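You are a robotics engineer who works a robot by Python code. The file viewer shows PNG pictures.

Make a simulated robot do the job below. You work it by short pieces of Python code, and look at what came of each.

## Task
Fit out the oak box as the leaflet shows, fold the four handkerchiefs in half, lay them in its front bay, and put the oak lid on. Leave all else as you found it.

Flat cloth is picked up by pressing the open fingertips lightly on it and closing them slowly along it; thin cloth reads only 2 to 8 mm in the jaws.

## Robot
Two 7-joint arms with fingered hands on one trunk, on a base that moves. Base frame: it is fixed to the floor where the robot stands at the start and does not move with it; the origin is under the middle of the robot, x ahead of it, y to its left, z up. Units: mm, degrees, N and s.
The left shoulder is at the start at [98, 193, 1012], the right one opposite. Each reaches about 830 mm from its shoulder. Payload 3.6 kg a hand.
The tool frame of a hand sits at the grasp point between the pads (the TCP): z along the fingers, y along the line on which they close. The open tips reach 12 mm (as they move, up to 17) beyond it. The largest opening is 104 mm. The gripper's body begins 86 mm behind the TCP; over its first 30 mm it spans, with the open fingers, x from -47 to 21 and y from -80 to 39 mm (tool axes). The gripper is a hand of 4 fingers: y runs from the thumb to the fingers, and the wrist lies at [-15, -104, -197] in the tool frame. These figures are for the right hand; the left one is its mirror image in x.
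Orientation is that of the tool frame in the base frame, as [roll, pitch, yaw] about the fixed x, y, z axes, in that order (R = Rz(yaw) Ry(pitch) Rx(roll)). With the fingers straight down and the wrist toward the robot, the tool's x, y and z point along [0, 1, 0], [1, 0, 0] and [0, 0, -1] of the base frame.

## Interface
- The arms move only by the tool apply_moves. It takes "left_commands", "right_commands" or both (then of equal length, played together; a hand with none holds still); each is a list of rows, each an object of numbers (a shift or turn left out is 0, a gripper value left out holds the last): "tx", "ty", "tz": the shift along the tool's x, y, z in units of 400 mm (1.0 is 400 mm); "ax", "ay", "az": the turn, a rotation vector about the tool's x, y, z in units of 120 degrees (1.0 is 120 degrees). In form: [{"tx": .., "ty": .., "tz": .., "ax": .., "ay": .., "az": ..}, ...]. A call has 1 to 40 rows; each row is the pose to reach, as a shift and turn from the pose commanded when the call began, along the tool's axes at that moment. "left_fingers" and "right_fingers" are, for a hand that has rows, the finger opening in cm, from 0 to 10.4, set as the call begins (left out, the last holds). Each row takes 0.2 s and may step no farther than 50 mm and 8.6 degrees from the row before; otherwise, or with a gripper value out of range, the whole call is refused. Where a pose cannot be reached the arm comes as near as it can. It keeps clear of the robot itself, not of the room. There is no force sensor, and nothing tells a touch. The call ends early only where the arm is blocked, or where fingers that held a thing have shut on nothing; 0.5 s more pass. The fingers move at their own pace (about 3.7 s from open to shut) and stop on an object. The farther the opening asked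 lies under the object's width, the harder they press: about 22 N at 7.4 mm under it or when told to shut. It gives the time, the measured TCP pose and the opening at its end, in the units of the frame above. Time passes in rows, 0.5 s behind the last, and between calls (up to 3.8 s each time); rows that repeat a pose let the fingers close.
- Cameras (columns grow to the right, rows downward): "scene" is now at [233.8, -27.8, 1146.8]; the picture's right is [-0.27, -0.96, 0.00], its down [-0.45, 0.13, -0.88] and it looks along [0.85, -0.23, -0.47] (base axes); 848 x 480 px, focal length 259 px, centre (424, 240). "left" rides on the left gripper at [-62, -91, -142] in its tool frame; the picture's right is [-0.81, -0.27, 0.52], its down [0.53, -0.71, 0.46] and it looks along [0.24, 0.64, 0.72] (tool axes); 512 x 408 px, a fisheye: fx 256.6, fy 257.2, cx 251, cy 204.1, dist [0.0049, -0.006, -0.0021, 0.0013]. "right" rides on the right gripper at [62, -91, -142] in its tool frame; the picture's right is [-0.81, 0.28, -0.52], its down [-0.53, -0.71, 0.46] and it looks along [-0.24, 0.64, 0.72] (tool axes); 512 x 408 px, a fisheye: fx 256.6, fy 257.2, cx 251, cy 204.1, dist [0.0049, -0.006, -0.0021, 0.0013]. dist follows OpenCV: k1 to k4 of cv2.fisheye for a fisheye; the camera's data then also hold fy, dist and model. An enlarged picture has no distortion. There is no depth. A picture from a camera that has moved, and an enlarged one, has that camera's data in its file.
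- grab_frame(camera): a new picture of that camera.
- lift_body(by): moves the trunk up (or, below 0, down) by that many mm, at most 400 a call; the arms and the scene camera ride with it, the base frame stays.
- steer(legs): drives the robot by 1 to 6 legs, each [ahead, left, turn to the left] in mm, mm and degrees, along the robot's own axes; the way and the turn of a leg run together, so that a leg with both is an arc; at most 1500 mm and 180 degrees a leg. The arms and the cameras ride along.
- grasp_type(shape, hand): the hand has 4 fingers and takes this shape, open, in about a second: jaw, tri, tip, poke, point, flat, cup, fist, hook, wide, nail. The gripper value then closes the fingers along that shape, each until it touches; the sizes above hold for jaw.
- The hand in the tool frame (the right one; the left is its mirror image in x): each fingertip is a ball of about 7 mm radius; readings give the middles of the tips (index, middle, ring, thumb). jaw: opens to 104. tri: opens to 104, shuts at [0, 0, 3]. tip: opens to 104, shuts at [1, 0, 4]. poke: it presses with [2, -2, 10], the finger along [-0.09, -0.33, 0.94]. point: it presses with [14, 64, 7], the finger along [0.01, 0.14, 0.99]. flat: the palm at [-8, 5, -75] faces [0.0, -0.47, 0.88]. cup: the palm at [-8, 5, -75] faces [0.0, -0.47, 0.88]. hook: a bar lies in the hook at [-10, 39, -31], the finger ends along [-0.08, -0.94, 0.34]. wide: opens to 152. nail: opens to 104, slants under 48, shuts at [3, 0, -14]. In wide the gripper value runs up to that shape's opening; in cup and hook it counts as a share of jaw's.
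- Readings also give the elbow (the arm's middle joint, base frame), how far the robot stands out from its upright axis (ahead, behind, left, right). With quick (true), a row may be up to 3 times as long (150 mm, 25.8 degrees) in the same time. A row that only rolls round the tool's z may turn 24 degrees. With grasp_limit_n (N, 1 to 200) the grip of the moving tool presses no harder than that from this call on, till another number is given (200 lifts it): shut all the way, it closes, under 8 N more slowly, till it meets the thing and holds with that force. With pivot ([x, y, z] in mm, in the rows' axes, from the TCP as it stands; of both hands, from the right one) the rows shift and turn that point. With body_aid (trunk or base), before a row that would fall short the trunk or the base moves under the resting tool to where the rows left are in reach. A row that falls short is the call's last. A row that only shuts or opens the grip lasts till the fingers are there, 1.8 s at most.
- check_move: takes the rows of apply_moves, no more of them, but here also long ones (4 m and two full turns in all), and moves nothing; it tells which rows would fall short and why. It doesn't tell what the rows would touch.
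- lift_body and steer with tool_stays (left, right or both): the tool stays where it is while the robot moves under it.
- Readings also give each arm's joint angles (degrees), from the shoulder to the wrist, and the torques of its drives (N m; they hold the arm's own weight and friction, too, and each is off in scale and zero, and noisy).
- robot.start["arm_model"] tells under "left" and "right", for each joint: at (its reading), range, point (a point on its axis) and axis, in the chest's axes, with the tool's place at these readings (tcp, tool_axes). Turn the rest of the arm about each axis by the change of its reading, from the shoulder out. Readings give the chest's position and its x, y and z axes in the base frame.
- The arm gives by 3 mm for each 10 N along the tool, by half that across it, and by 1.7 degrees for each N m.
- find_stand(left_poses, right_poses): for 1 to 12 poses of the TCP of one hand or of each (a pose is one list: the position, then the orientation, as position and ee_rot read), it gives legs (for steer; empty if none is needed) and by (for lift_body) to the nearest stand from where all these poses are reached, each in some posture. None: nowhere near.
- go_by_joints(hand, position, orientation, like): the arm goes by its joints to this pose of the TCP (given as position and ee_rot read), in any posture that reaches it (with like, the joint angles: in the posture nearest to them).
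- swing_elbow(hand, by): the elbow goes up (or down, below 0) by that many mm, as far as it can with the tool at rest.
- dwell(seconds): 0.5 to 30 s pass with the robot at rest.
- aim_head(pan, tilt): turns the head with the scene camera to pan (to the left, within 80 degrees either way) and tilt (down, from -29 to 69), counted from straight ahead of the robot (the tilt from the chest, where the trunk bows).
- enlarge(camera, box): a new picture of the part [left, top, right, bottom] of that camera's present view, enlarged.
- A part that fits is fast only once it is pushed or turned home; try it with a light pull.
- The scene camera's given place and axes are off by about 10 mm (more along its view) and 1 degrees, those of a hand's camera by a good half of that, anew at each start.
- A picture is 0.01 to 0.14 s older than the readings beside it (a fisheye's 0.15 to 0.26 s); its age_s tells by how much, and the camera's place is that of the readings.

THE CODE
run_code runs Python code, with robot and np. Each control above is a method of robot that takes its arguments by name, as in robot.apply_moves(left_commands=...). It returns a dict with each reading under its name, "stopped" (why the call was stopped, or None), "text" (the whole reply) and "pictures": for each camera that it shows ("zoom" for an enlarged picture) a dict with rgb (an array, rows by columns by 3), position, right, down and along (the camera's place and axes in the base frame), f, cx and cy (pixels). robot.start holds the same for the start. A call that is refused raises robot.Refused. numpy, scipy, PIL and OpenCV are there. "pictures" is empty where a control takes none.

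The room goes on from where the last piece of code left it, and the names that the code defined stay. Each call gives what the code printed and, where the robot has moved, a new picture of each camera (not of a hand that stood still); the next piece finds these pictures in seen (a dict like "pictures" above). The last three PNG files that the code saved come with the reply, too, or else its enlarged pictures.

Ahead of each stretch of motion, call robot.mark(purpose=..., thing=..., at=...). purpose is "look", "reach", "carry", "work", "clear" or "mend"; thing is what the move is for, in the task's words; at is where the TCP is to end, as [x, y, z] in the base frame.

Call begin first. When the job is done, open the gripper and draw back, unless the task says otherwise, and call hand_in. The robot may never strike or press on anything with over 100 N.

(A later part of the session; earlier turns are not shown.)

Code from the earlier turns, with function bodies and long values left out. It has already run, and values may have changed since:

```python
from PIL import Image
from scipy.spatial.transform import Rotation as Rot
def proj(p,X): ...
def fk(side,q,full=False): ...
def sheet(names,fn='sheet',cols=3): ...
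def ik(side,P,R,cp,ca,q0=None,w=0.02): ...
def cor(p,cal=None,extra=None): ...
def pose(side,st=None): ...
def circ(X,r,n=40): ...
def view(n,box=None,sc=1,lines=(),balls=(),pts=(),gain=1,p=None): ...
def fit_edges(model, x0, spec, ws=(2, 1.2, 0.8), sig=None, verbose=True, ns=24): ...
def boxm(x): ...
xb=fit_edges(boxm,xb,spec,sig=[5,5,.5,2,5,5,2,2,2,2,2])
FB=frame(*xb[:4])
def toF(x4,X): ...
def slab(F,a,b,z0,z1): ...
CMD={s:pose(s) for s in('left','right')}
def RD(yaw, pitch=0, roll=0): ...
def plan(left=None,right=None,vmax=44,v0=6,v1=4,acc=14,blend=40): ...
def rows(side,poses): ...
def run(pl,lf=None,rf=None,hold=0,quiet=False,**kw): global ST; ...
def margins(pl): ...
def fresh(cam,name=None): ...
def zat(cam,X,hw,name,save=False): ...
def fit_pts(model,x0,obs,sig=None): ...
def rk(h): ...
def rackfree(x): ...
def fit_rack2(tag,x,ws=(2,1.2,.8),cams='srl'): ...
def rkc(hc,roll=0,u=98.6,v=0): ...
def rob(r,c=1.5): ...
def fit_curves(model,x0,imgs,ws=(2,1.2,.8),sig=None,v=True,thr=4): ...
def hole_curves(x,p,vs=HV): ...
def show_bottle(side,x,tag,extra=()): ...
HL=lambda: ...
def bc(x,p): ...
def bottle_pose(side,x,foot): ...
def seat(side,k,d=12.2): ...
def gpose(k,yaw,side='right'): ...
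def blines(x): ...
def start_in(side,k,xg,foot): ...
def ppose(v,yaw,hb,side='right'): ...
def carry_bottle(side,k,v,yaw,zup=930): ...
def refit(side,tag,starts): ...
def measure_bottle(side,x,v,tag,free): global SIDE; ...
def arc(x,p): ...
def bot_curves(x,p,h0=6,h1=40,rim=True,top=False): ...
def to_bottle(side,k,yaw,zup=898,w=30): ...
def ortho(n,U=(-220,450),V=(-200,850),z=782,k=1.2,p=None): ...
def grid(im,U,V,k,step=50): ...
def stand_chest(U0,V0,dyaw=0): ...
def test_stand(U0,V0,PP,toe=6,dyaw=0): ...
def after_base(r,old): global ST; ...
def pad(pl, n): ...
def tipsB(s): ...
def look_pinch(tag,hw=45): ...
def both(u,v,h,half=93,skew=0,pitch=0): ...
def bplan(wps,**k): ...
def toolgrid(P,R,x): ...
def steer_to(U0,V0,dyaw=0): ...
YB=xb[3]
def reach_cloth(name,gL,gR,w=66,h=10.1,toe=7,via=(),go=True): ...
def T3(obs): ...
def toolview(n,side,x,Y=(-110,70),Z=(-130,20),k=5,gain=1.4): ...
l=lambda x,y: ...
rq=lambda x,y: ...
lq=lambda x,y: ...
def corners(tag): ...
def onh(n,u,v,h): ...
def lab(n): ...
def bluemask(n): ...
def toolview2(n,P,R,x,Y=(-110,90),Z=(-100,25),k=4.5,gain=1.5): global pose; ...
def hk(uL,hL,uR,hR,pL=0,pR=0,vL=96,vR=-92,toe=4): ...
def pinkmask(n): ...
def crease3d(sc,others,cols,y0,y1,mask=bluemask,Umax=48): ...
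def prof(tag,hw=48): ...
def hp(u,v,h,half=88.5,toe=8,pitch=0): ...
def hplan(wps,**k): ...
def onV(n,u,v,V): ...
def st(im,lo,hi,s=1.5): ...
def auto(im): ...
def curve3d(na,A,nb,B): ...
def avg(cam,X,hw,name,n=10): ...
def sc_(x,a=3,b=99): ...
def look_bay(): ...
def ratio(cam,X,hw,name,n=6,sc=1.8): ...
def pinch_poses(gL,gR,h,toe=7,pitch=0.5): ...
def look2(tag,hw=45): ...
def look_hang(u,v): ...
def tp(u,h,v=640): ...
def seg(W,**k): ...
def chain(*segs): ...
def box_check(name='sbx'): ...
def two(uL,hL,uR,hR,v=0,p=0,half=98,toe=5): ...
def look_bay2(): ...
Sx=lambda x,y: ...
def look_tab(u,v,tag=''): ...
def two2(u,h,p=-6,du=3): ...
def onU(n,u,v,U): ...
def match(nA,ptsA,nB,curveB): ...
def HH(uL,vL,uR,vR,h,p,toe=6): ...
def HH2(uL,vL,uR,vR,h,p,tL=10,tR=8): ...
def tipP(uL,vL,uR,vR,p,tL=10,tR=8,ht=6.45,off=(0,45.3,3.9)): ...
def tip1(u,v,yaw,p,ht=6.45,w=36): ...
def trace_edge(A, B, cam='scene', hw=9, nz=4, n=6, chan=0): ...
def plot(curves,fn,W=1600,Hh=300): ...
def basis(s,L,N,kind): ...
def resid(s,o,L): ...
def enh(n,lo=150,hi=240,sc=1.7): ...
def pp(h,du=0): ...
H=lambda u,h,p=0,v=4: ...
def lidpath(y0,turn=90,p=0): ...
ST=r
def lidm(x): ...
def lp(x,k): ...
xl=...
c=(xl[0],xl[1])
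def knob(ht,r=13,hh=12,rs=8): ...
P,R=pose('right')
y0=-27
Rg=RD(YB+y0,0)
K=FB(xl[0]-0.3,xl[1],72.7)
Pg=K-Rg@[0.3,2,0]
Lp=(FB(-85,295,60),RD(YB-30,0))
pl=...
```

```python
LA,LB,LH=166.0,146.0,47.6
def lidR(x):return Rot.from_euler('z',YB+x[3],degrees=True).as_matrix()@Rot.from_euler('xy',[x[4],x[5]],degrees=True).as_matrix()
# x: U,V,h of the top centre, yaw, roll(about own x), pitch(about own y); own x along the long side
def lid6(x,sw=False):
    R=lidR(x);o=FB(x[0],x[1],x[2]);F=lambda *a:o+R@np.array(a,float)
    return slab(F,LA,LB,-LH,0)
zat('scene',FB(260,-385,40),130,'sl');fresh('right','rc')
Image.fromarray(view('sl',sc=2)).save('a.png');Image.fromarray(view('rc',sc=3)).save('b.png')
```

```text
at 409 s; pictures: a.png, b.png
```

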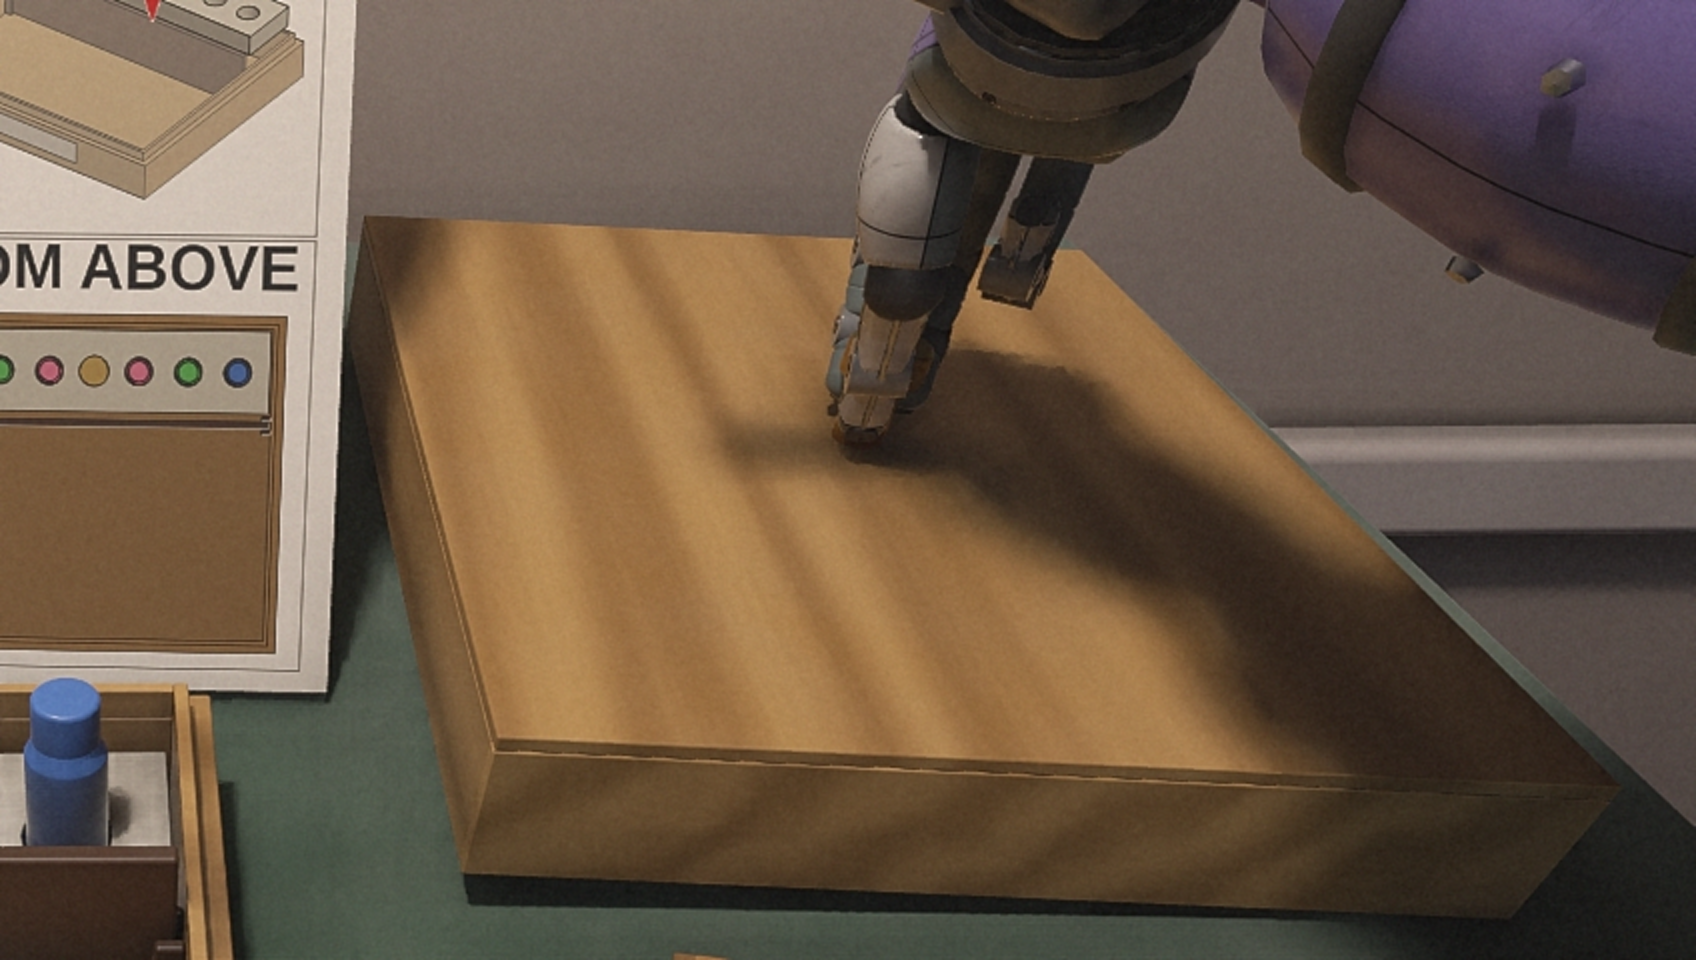

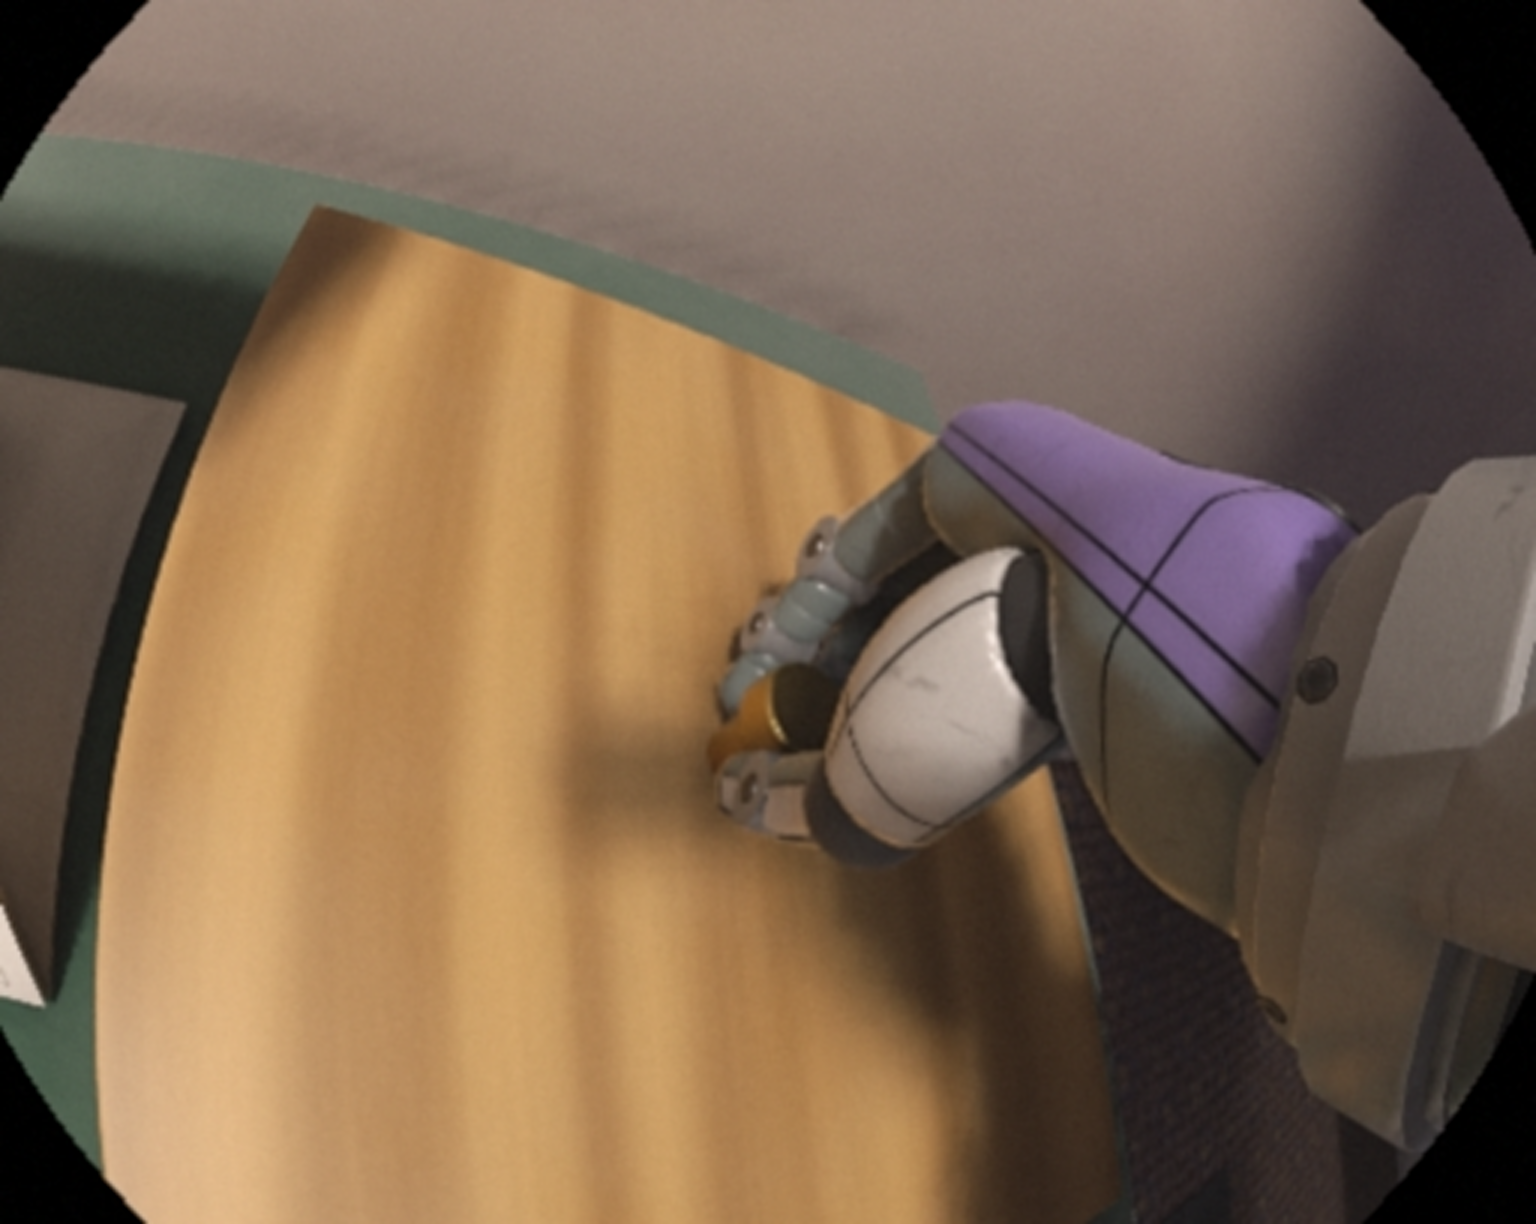

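```python
def lp6(x,k):
    M=lid6(x);return {'FL':M['vFL'][1],'FR':M['vFR'][1],'BL':M['vBL'][1],'BR':M['vBR'][1],'fl':M['vFL'][0],'fr':M['vFR'][0],'bl':M['vBL'][0],'br':M['vBR'][0]}[k]
x6=fit_pts(lp6,[259.5,-384.4,56,0,3,0],[('sl','FL',(496/2,739/2)),('sl','FR',(1621/2,785/2)),('sl','BL',(363/2,215/2)),('sl','BR',(1081/2,251/2)),('sl','fl',(464/2,873/2)),('sl','fr',(1510/2,917/2)),('rc','BL',(317/3,205/3))]);print(x6.round(2))
P,R=CMD['right']
E=P+[0,0,75]+(FB(-15,-4,0)-FB(0,0,0))
robot.mark(purpose="carry", thing="oak lid", at=E.tolist())
pl=plan(right=[(P+[0,0,35],R),(E,R)],vmax=16,v0=3,v1=4,acc=4,blend=20)
run(pl)
print(ST['right_fingertips'],ST['right_joint torques'])
zat('scene',FB(245,-388,115),140,'sl');fresh('right','rc')
Image.fromarray(view('sl',sc=2)).save('a.png')
```

```text
res [ 0.7 -0.1 -0.1  0.8  0.6  0.8  0.2 -0.6 -0.7 -0.4 -0.  -0.6 -1.1 -0.1]
[ 262.74 -385.12   53.74   -1.12    2.48    0.15]
right t 412.1 pos [931.7  55.9 928.7] err [ 0.3  -0.47 -1.2 ] rot [-179.8, 0.0, 71.8] w 12.6 q [133.1, 36.4, -78.0, 71.2, -122.6, 87.4, -121.7]
[[9.0, 11.5, 2.9], [-9.4, 10.7, 1.8], [-25.2, -5.0, -66.3], [0.0, -10.8, 1.5]] [20.53, -1.35, 7.13, -0.48, -1.14, -0.9, 0.12]
at 412 s; pictures: scene, right, a.png
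```

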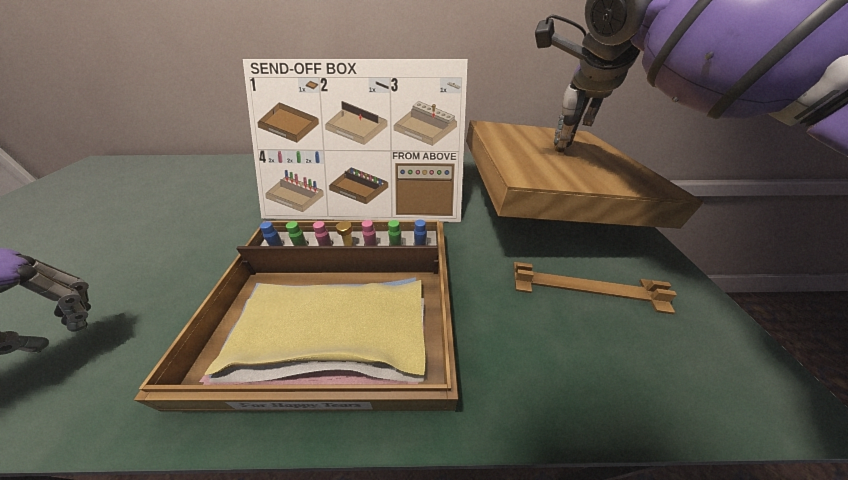

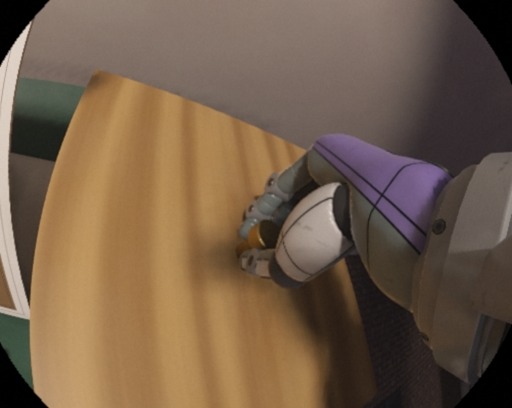

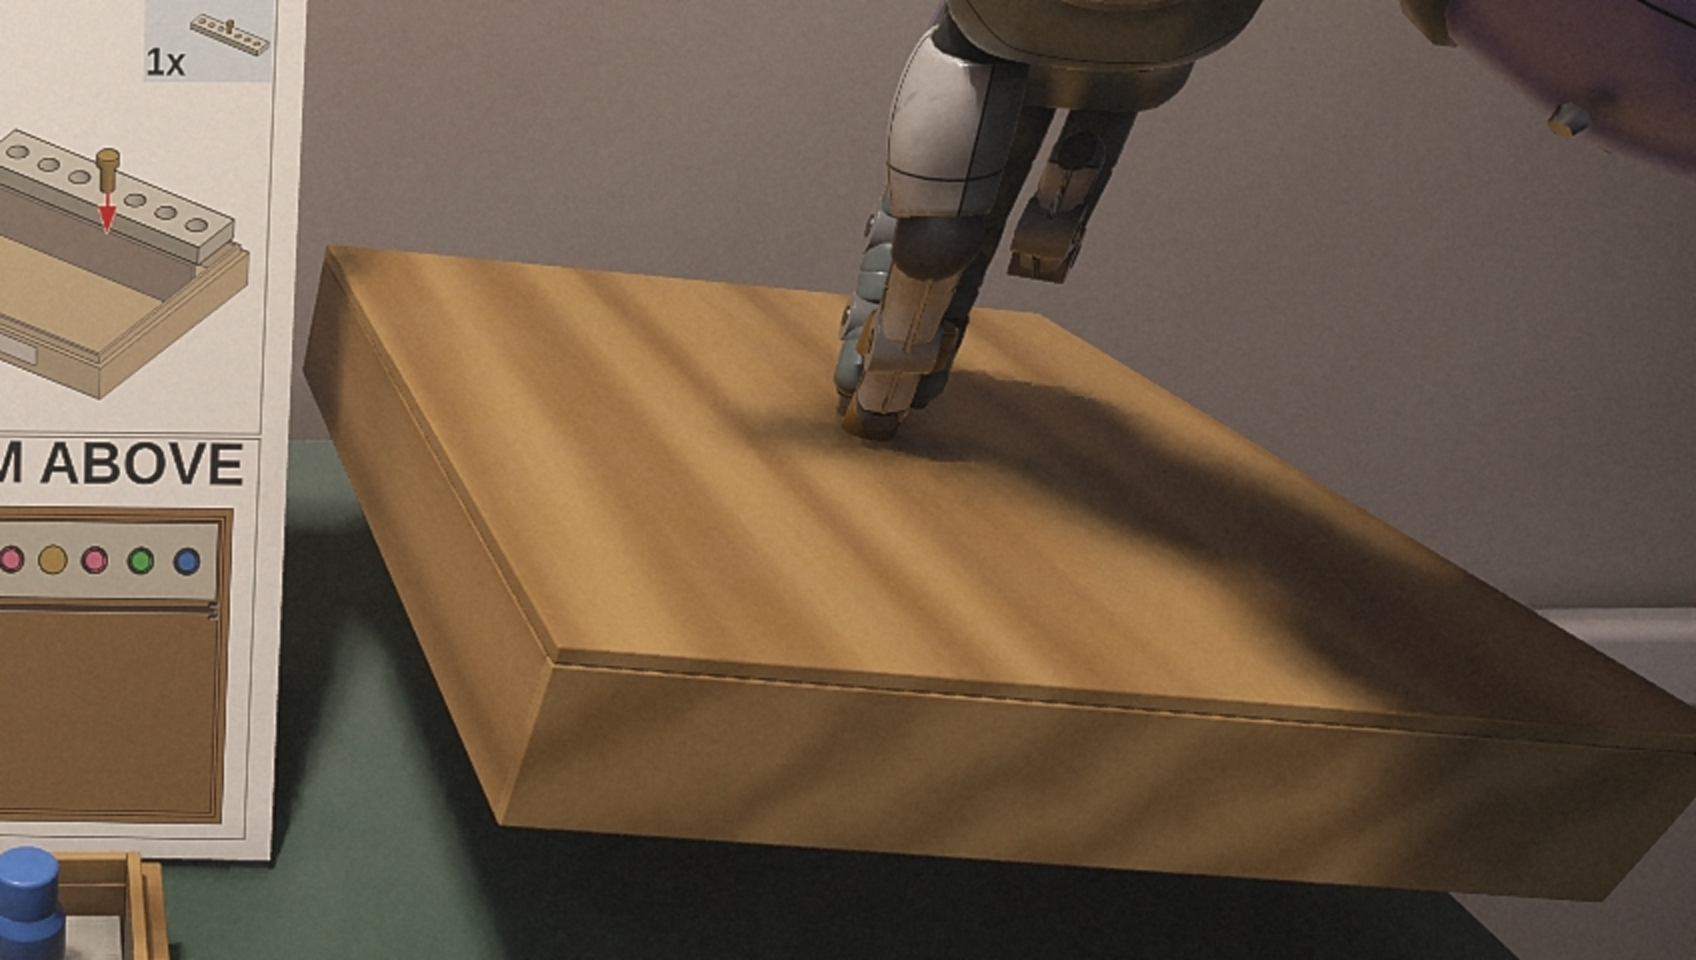

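```python
x6=fit_pts(lp6,[248,-389,128,-1,4,1],[('sl','FL',(558/2,648/2)),('sl','BL',(328/2,245/2)),('sl','BR',(1037/2,313/2)),('sl','fl',(500/2,825/2)),('sl','fr',(1603/2,901/2)),('sl','bl',(303/2,370/2)),('rc','BL',(98,70))]);print(x6.round(2))
x6=fit_edges(lid6,x6,{'sl':[('tF',.03,.8),('tB',.03,.65),'tL',('tR',.2,.95),'bF','bL','vFL','vBL',('vFR',.05,.6)],'rc':[('tB',.03,.7),('tL',.45,.97)]},ws=(2,1.3,.9));print(x6.round(2))
def held(x):
    P,R=CMD['right'];return R.T@(FB(*x[:3])-P),R.T@lidR(x)
HO=held(x6);print(HO[0].round(1))
def tcpL(x):
    R=lidR(x)@HO[1].T;return FB(*x[:3])-R@HO[0],R
W=[tcpL(w) for w in([150,-372,150,0,0,0],[60,-320,160,14,0,0],[5,-160,162,55,0,0],[0,-10,160,88,0,0],[0,0,135,90,0,0])]
pl=plan(right=W,vmax=26,v0=4,v1=3,acc=4,blend=60);margins(pl);print(len(pl['right']))
def clear(pl):
    o=[]
    for P,R in pl['right']:
        c=P+R@HO[0];Rl=R@HO[1]
        pts=np.concatenate([np.linspace(a,b,30) for a,b in zip([[-LA,-LB],[-LA,LB],[LA,LB],[LA,-LB]],[[-LA,LB],[LA,LB],[LA,-LB],[-LA,-LB]])])
        X=np.array([toF(xb,c+Rl@[p[0],p[1],z]) for p in pts for z in(0,-LH)])
        # leaflet: U>=205+0.6h, |V|<212
        dU=205+0.6*X[:,2]-X[:,0];dV=np.abs(X[:,1])-212
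        o.append((int(np.maximum(dU*.86,dV).min()),int(X[:,2].min()),int(X[:,0].min()),int(X[:,1].max())))
    return o
print(clear(pl))
```

```text
res [ 0.1  0.4 -0.3  0.6  1.   0.7  0.2 -0.3 -0.3 -0.4  0.3  0.  -1.2 -1.5]
[ 245.83 -388.78  130.08    1.06    5.63    2.84]
sl:tF n24 0.37/0.15 | sl:tB n24 0.40/0.09 | sl:tL n24 -0.03/0.04 | sl:tR n24 0.02/0.06 | sl:bF n24 -0.37/0.19 | sl:bL n24 0.49/0.02 | sl:vFL n24 -0.04/0.03 | sl:vBL n24 -0.02/0.04 | sl:vFR n21 0.07/0.01 | rc:tB n24 -0.38/0.13 | rc:tL n24 -0.16/0.13 | 
[ 245.07 -388.42  130.54    1.13    5.62    2.8 ]
[ 0.7  2.8 18. ]
right [27, 25, 23, 21, 17, 14, 12, 11, 11, 10, 11, 12, 14, 16, 15, 15, 15, 15, 16, 17, 19, 21, 24, 26, 29, 30, 27, 26, 25, 25, 25] [ 130.   16.  -72.  110. -107.   73. -147.]
31
[(22, 63, 69, -234), (21, 67, 60, -233), (20, 73, 47, -232), (18, 80, 31, -230), (16, 89, 11, -228), (11, 99, -10, -223), (-5, 103, -40, -206), (5, 106, -70, -185), (26, 109, -99, -163), (39, 110, -123, -141), (48, 112, -143, -116), (48, 112, -159, -90), (44, 113, -170, -65), (38, 113, -180, -41), (29, 113, -189, -18), (23, 113, -196, 2), (29, 113, -202, 22), (35, 114, -205, 41), (42, 114, -206, 59), (49, 114, -204, 76), (55, 113, -200, 92), (62, 113, -194, 108), (70, 113, -186, 122), (78, 113, -177, 134), (86, 112, -169, 144), (94, 112, -161, 152), (100, 111, -154, 157), (101, 106, -150, 161), (99, 98, -148, 163), (97, 91, -146, 165), (95, 87, -146, 166)]
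at 412 s; pictures: none, as the robot has not moved
```

```python
def armclear(pl):
    cp=np.array(ST['chest position']);ca=np.array(ST['chest axes']);q=ST['right_joint angles'];o=[]
    for P,R in pl['right']:
        q,*_=ik('right',P,R,cp,ca,q);pts=[cp+ca.T@p for p in fk('right',q,True)[2]]
        A=np.concatenate([np.linspace(pts[0],pts[3],12),np.linspace(pts[3],pts[5],12)])
        c=P+R@HO[0];Rl=R@HO[1];l=(A-c)@Rl;d=np.linalg.norm(np.maximum(np.abs(l+[0,0,LH/2])-[LA,LB,LH/2],0),axis=1);o.append(int(d.min()))
    return o
W=[tcpL(w) for w in([140,-392,146,0,0,0],[25,-365,152,14,0,0],[-15,-200,156,48,0,0],[-8,-20,156,86,0,0],[0,0,133,90,0,0])]
pl=plan(right=W,vmax=26,v0=4,v1=3,acc=4,blend=60);margins(pl);print(len(pl['right']))
print(clear(pl));print(armclear(pl))
print(robot.check_move(right_commands=rows('right',pl['right']))['text'][:300])
```

```text
right [27, 25, 24, 21, 19, 16, 13, 13, 12, 12, 12, 11, 9, 8, 8, 8, 7, 8, 9, 10, 12, 15, 17, 20, 23, 26, 28, 30, 28, 27, 26, 25] [ 130.   16.  -73.  110. -106.   72. -147.]
32
[(23, 62, 69, -235), (24, 66, 60, -236), (26, 70, 47, -238), (27, 76, 30, -239), (29, 84, 10, -241), (30, 92, -12, -242), (25, 98, -39, -237), (13, 100, -71, -225), (30, 101, -103, -212), (52, 102, -131, -196), (65, 103, -155, -178), (75, 104, -176, -154), (76, 105, -192, -127), (73, 105, -203, -98), (65, 106, -212, -70), (52, 106, -220, -44), (46, 107, -226, -18), (50, 107, -229, 4), (54, 108, -230, 27), (57, 108, -228, 48), (61, 108, -224, 67), (65, 108, -217, 85), (71, 108, -209, 101), (77, 108, -200, 116), (84, 108, -191, 129), (91, 108, -182, 140), (97, 108, -173, 148), (101, 106, -165, 154), (100, 100, -158, 159), (98, 93, -152, 162), (96, 88, -148, 164), (94, 85, -146, 166)]
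[178, 177, 176, 173, 170, 165, 160, 158, 156, 155, 154, 155, 158, 160, 162, 157, 152, 150, 150, 151, 154, 158, 164, 169, 174, 179, 179, 179, 180, 181, 181, 182]
every row is in reach
right fingertips at the last pose, as now bent (base frame): [[626.0, 412.0, 929.0], [643.0, 406.0, 932.0], [647.0, 381.0, 999.0], [627.0, 388.0, 930.0]]
at 412 s; pictures: scene
```

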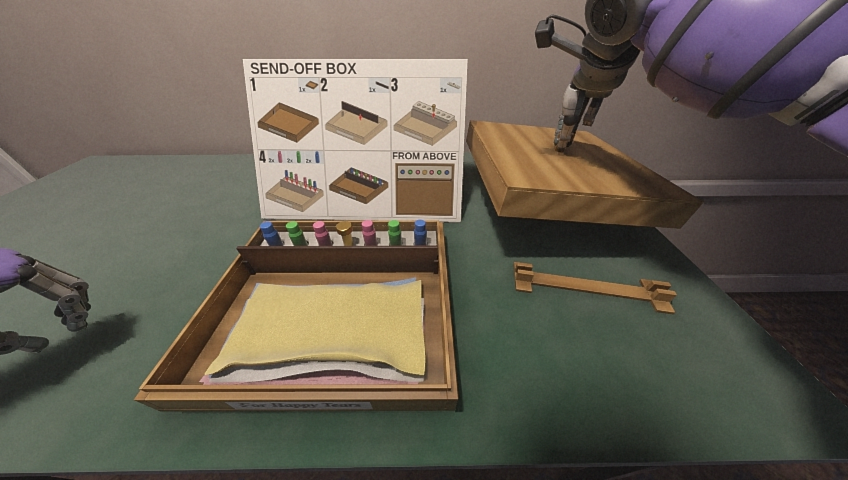

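```python
W=[tcpL(w) for w in([135,-399,146,0,0,0],[20,-372,152,11,0,0],[-15,-200,156,48,0,0],[-8,-20,156,86,0,0],[0,0,137,90,0,0])]
pl=plan(right=W,vmax=26,v0=4,v1=3,acc=4,blend=60);print(min(c[0] for c in clear(pl)),len(pl['right']))
robot.mark(purpose="carry", thing="oak lid", at=W[-1][0].tolist())
run(pl)
print(ST['right_fingertips'],ST['right_joint torques'])
fresh('scene','s0');fresh('right','rc');fresh('left','lc')
L=list(lid6([0,0,137,90,0,0]).values())
Image.fromarray(view('s0',box=(0,130,620,480),sc=3,lines=L)).save('a.png')
sheet([view('lc',sc=1.8,lines=L),view('rc',sc=1.8,lines=L)],cols=2,fn='b')
```

```text
24 33
right t 419.0 pos [630.5 398.6 935.2] err [-0.35 -0.02 -0.85] rot [174.7, 3.5, 160.5] w 12.2 q [129.7, 16.3, -72.2, 110.1, -106.7, 72.3, -147.2]
[[9.0, 11.5, 2.9], [-9.4, 10.7, 1.8], [-25.2, -5.0, -66.3], [0.4, -10.6, 2.3]] [16.02, -0.25, 8.59, -1.43, -0.95, -1.28, 0.21]
at 419 s; pictures: scene, right, a.png, b.png
```

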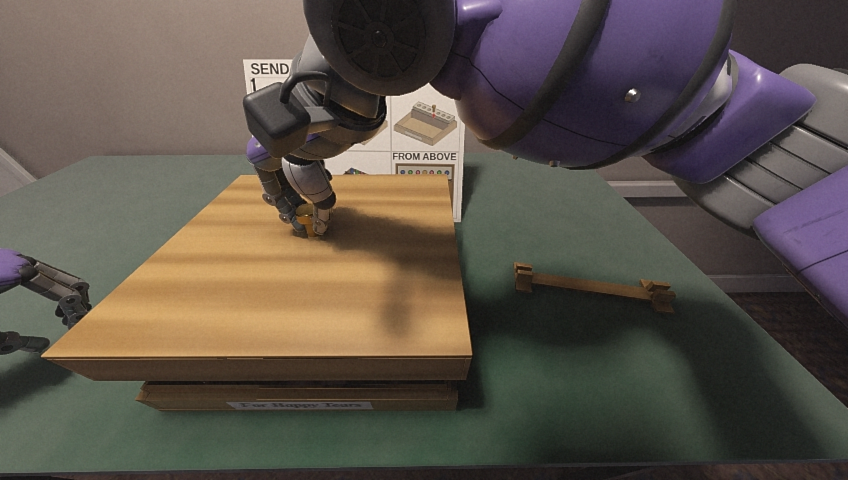

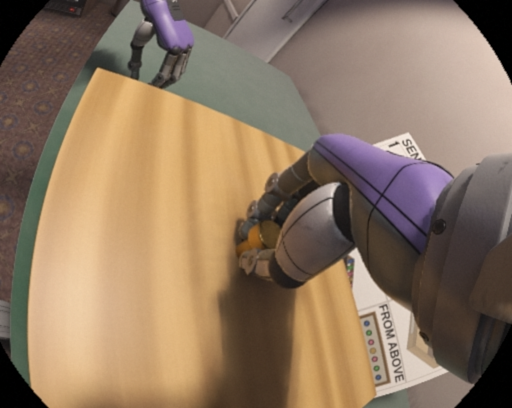

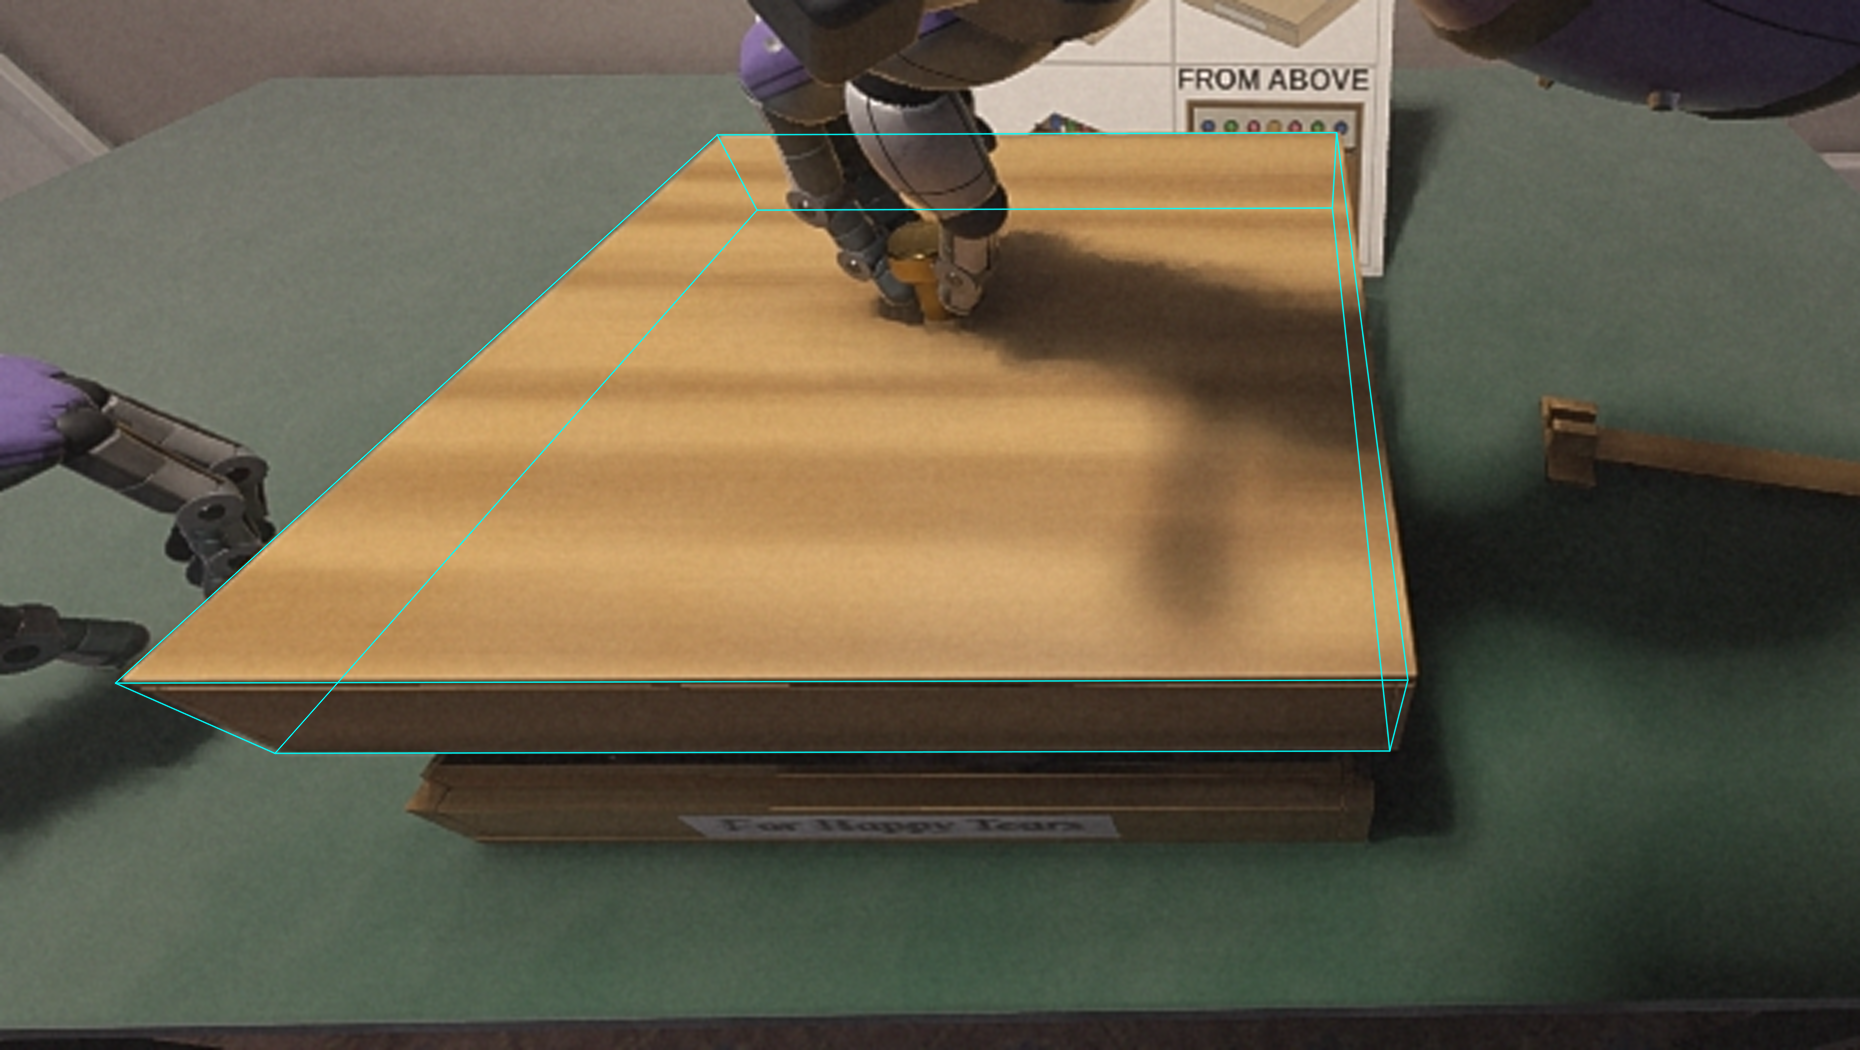

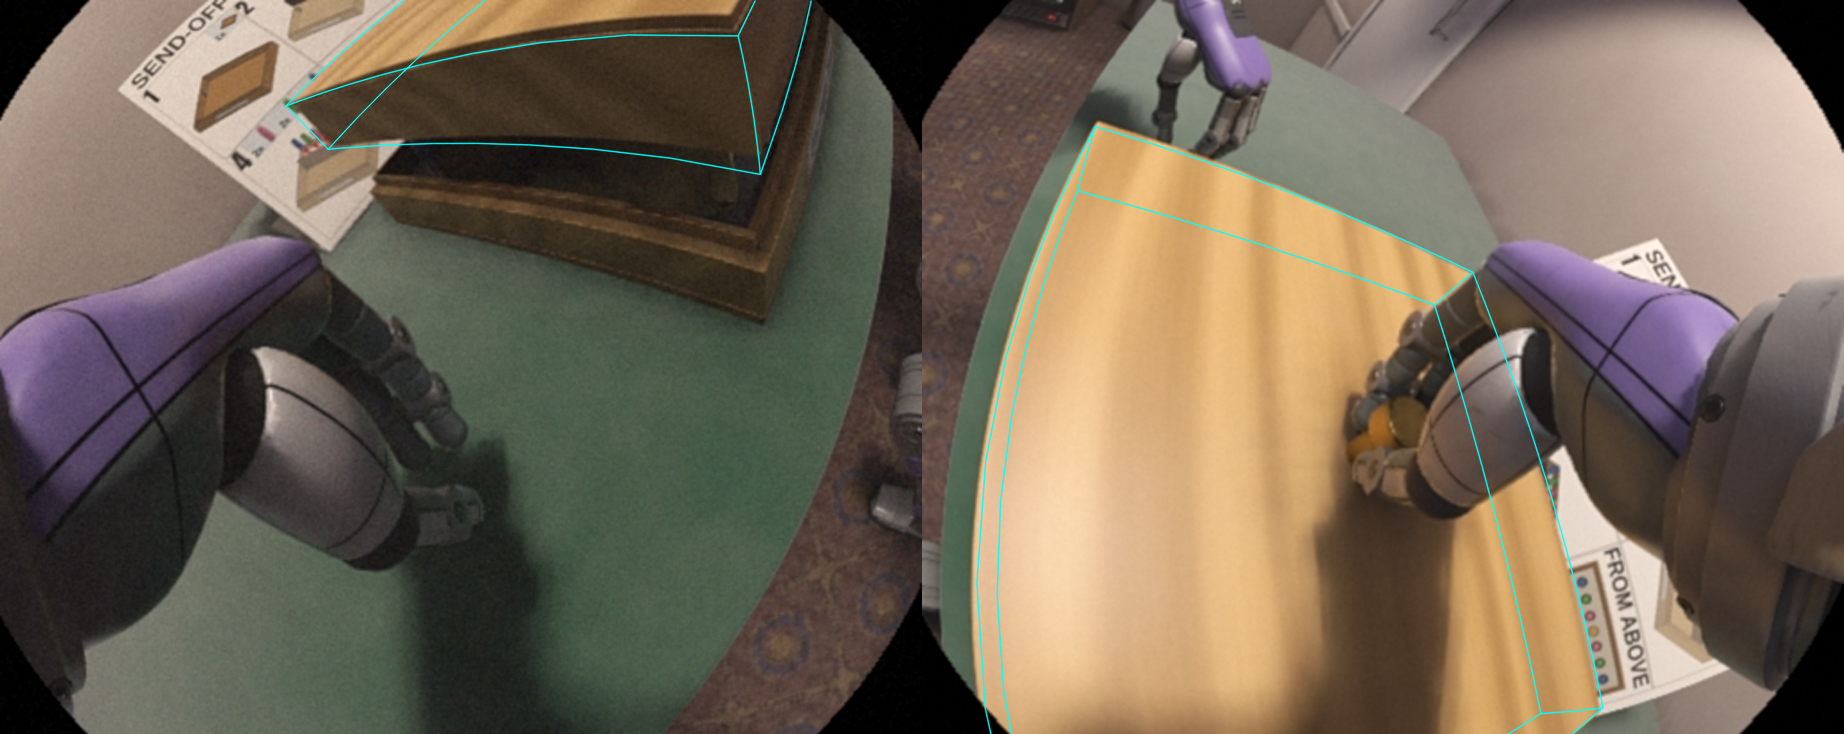

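```python
def lidRB(x):return Rot.from_euler('z',YB+x[3],degrees=True).as_matrix()@Rot.from_euler('xy',[x[4],x[5]],degrees=True).as_matrix()
def lidB(x):
    R=lidRB(x);o=FB(x[0],x[1],x[2]);F=lambda *a:o+R@np.array(a,float)
    return {'L'+k:v for k,v in slab(F,LB,LA,-LH,0).items()}
def boxB():
    M=boxm(xb);S_=slab(FB,xb[4]+xb[7],xb[5]+xb[7],0,xb[9]);M.update({k:v for k,v in S_.items() if k[0]=='v'});return M
def shots(h):
    avg('scene',FB(-146,110,h-50),75,'sA',n=3);avg('scene',FB(-146,-110,h-50),75,'sB',n=3);avg('scene',FB(100,0,h),130,'sC',n=2)
    avg('left',FB(-110,166,h/2),75,'lA',n=4);avg('left',FB(90,166,h/2),60,'lB',n=4);fresh('right','rc')
shots(137)
xq=np.array([-0.5,-2,138.5,0,0,0])
L=list(lidB(xq).values())+[v for k,v in boxB().items() if k[0] in 'lwbv']
sheet([view('sA',gain=1.6,lines=L),view('sB',gain=1.6,lines=L),view('sC',gain=1.2,lines=L)],cols=2,fn='a')
sheet([view('lA',gain=1.9,lines=L,sc=1.7),view('lB',gain=1.9,lines=L,sc=1.7)],cols=2,fn='b');print(xb)
```

```text
[632.69 402.59 781.4    8.79 135.16 155.23   3.9   10.86  48.49  38.44   6.9 ]
at 419 s; pictures: a.png, b.png
```

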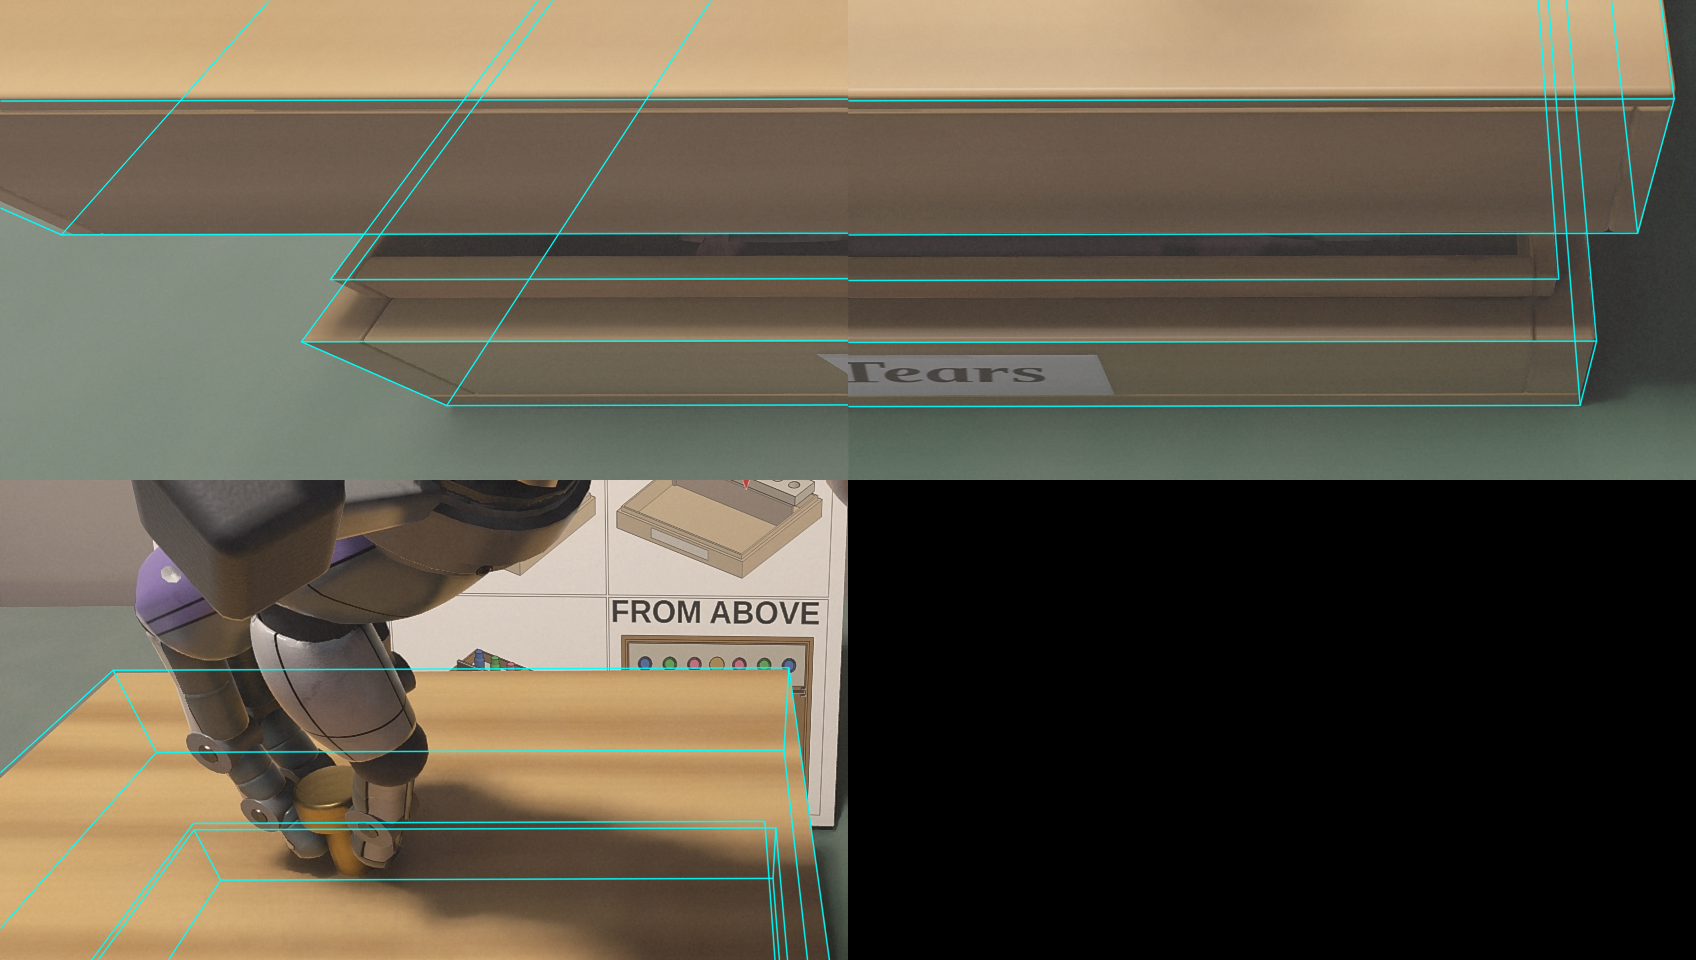

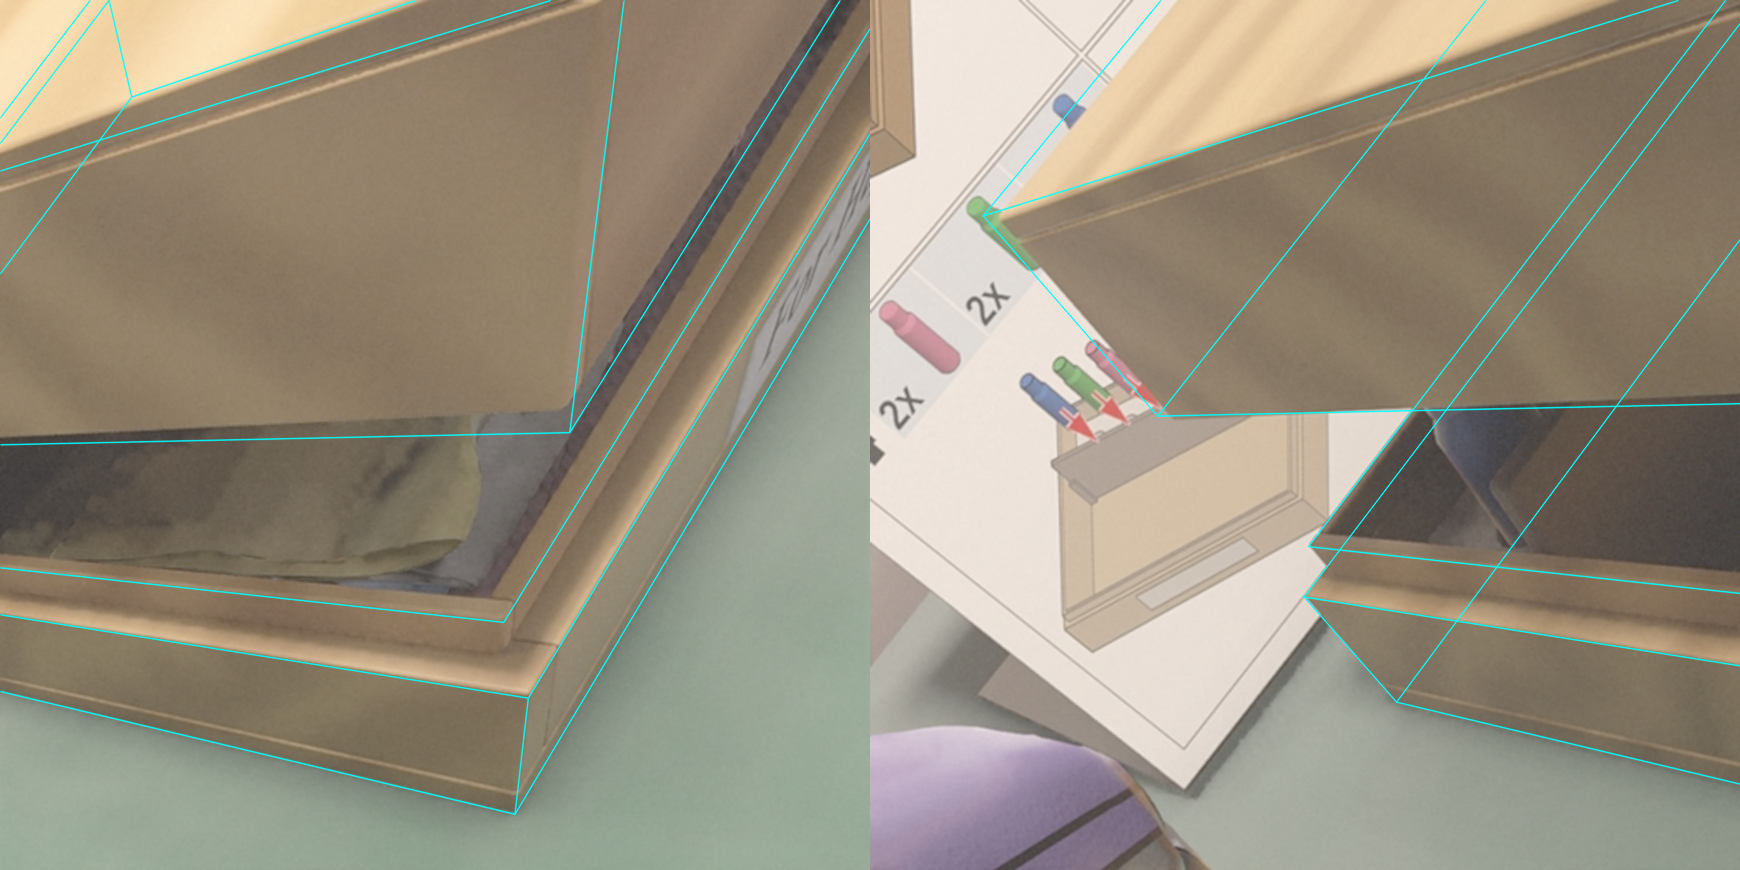

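```python
def vis(n,A,B,m=6):
    p=cor(n);Hh,Ww=p['rgb'].shape[:2];t=np.linspace(.03,.97,60);X=A+(B-A)*t[:,None];q=proj(p,X)
    ok=(q[:,0]>m)&(q[:,0]<Ww-m)&(q[:,1]>m)&(q[:,1]<Hh-m)&(((X-p['position'])@p['along'])>10)
    return (t[ok].min(),t[ok].max()) if ok.sum()>3 else None
def spec_for(x,want):
    M=lidB(x);sp={}
    for n,es in want.items():
        for e in es:
            e,a,b=(e,0,1) if isinstance(e,str) else e
            v=vis(n,*M[e])
            if v and min(v[1],b)-max(v[0],a)>.05:sp.setdefault(n,[]).append((e,max(v[0],a),min(v[1],b)))
    return sp
WANT={'sA':['LbF','LvFL'],'sB':['LbF','LvFR','LtR'],'sC':[('LtB',.5,1),('LtB',0,.08),'LtL','LtR'],'lA':['LbL','LbF','LtL'],'lB':['LbL','LtL','LvBL','LtB']}
def lpB(x,k):
    M=lidB(x);return M['Lv'+k.upper()][1 if k.isupper() else 0]
xq=fit_pts(lpB,[0,-2,138,0,0,1],[('sB','FR',(1674-848,96)),('sB','fr',(1638-848,233)),('sA','fl',(70,234)),('sC','BL',(114,672-480)),('sC','BR',(789,670-480)),('lA','fl',(571/1.7,408/1.7)),('lB','BL',((996-870)/1.7,219/1.7)),('lB','bl',((1172-870)/1.7,419/1.7))]);print(xq.round(2))
xq=fit_edges(lidB,xq,spec_for(xq,WANT),ws=(1.5,1,.8));print(xq.round(2))
L=list(lidB(xq).values())
sheet([view('sA',gain=1.6,lines=L),view('sB',gain=1.6,lines=L),view('sC',gain=1.2,lines=L)],cols=2,fn='a')
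sheet([view('lA',gain=1.9,lines=L,sc=1.7),view('lB',gain=1.9,lines=L,sc=1.7)],cols=2,fn='b')
```

```text
res [ 5.9 -0.3  3.9 -0.6 -4.3 -2.3  3.4  0.8  1.3  2.3 -0.5 10.  -2.4  1.3 -4.3  0.7]
[  0.19  -2.92 137.29   0.01   0.2    0.43]
sA:LbF n23 -0.10/0.02 | sA:LvFL n24 -0.05/0.02 | sB:LbF n24 -0.03/0.02 | sB:LvFR n24 -0.05/0.01 | sC:LtB n23 0.08/0.10 | sC:LtL n24 0.18/0.07 | sC:LtR n23 0.05/0.21 | lA:LbL n1 0.02/0.00 | lA:LbF n11 0.53/0.09 | lA:LtL n7 0.10/0.11 | lB:LbL n9 -0.84/0.19 | lB:LtL n6 -0.80/0.20 | lB:LvBL n11 -0.11/0.83 | lB:LtB n23 -0.47/0.10 | 
[  0.09  -2.24 137.29  -0.02  -0.12   0.14]
at 419 s; pictures: a.png, b.png
```

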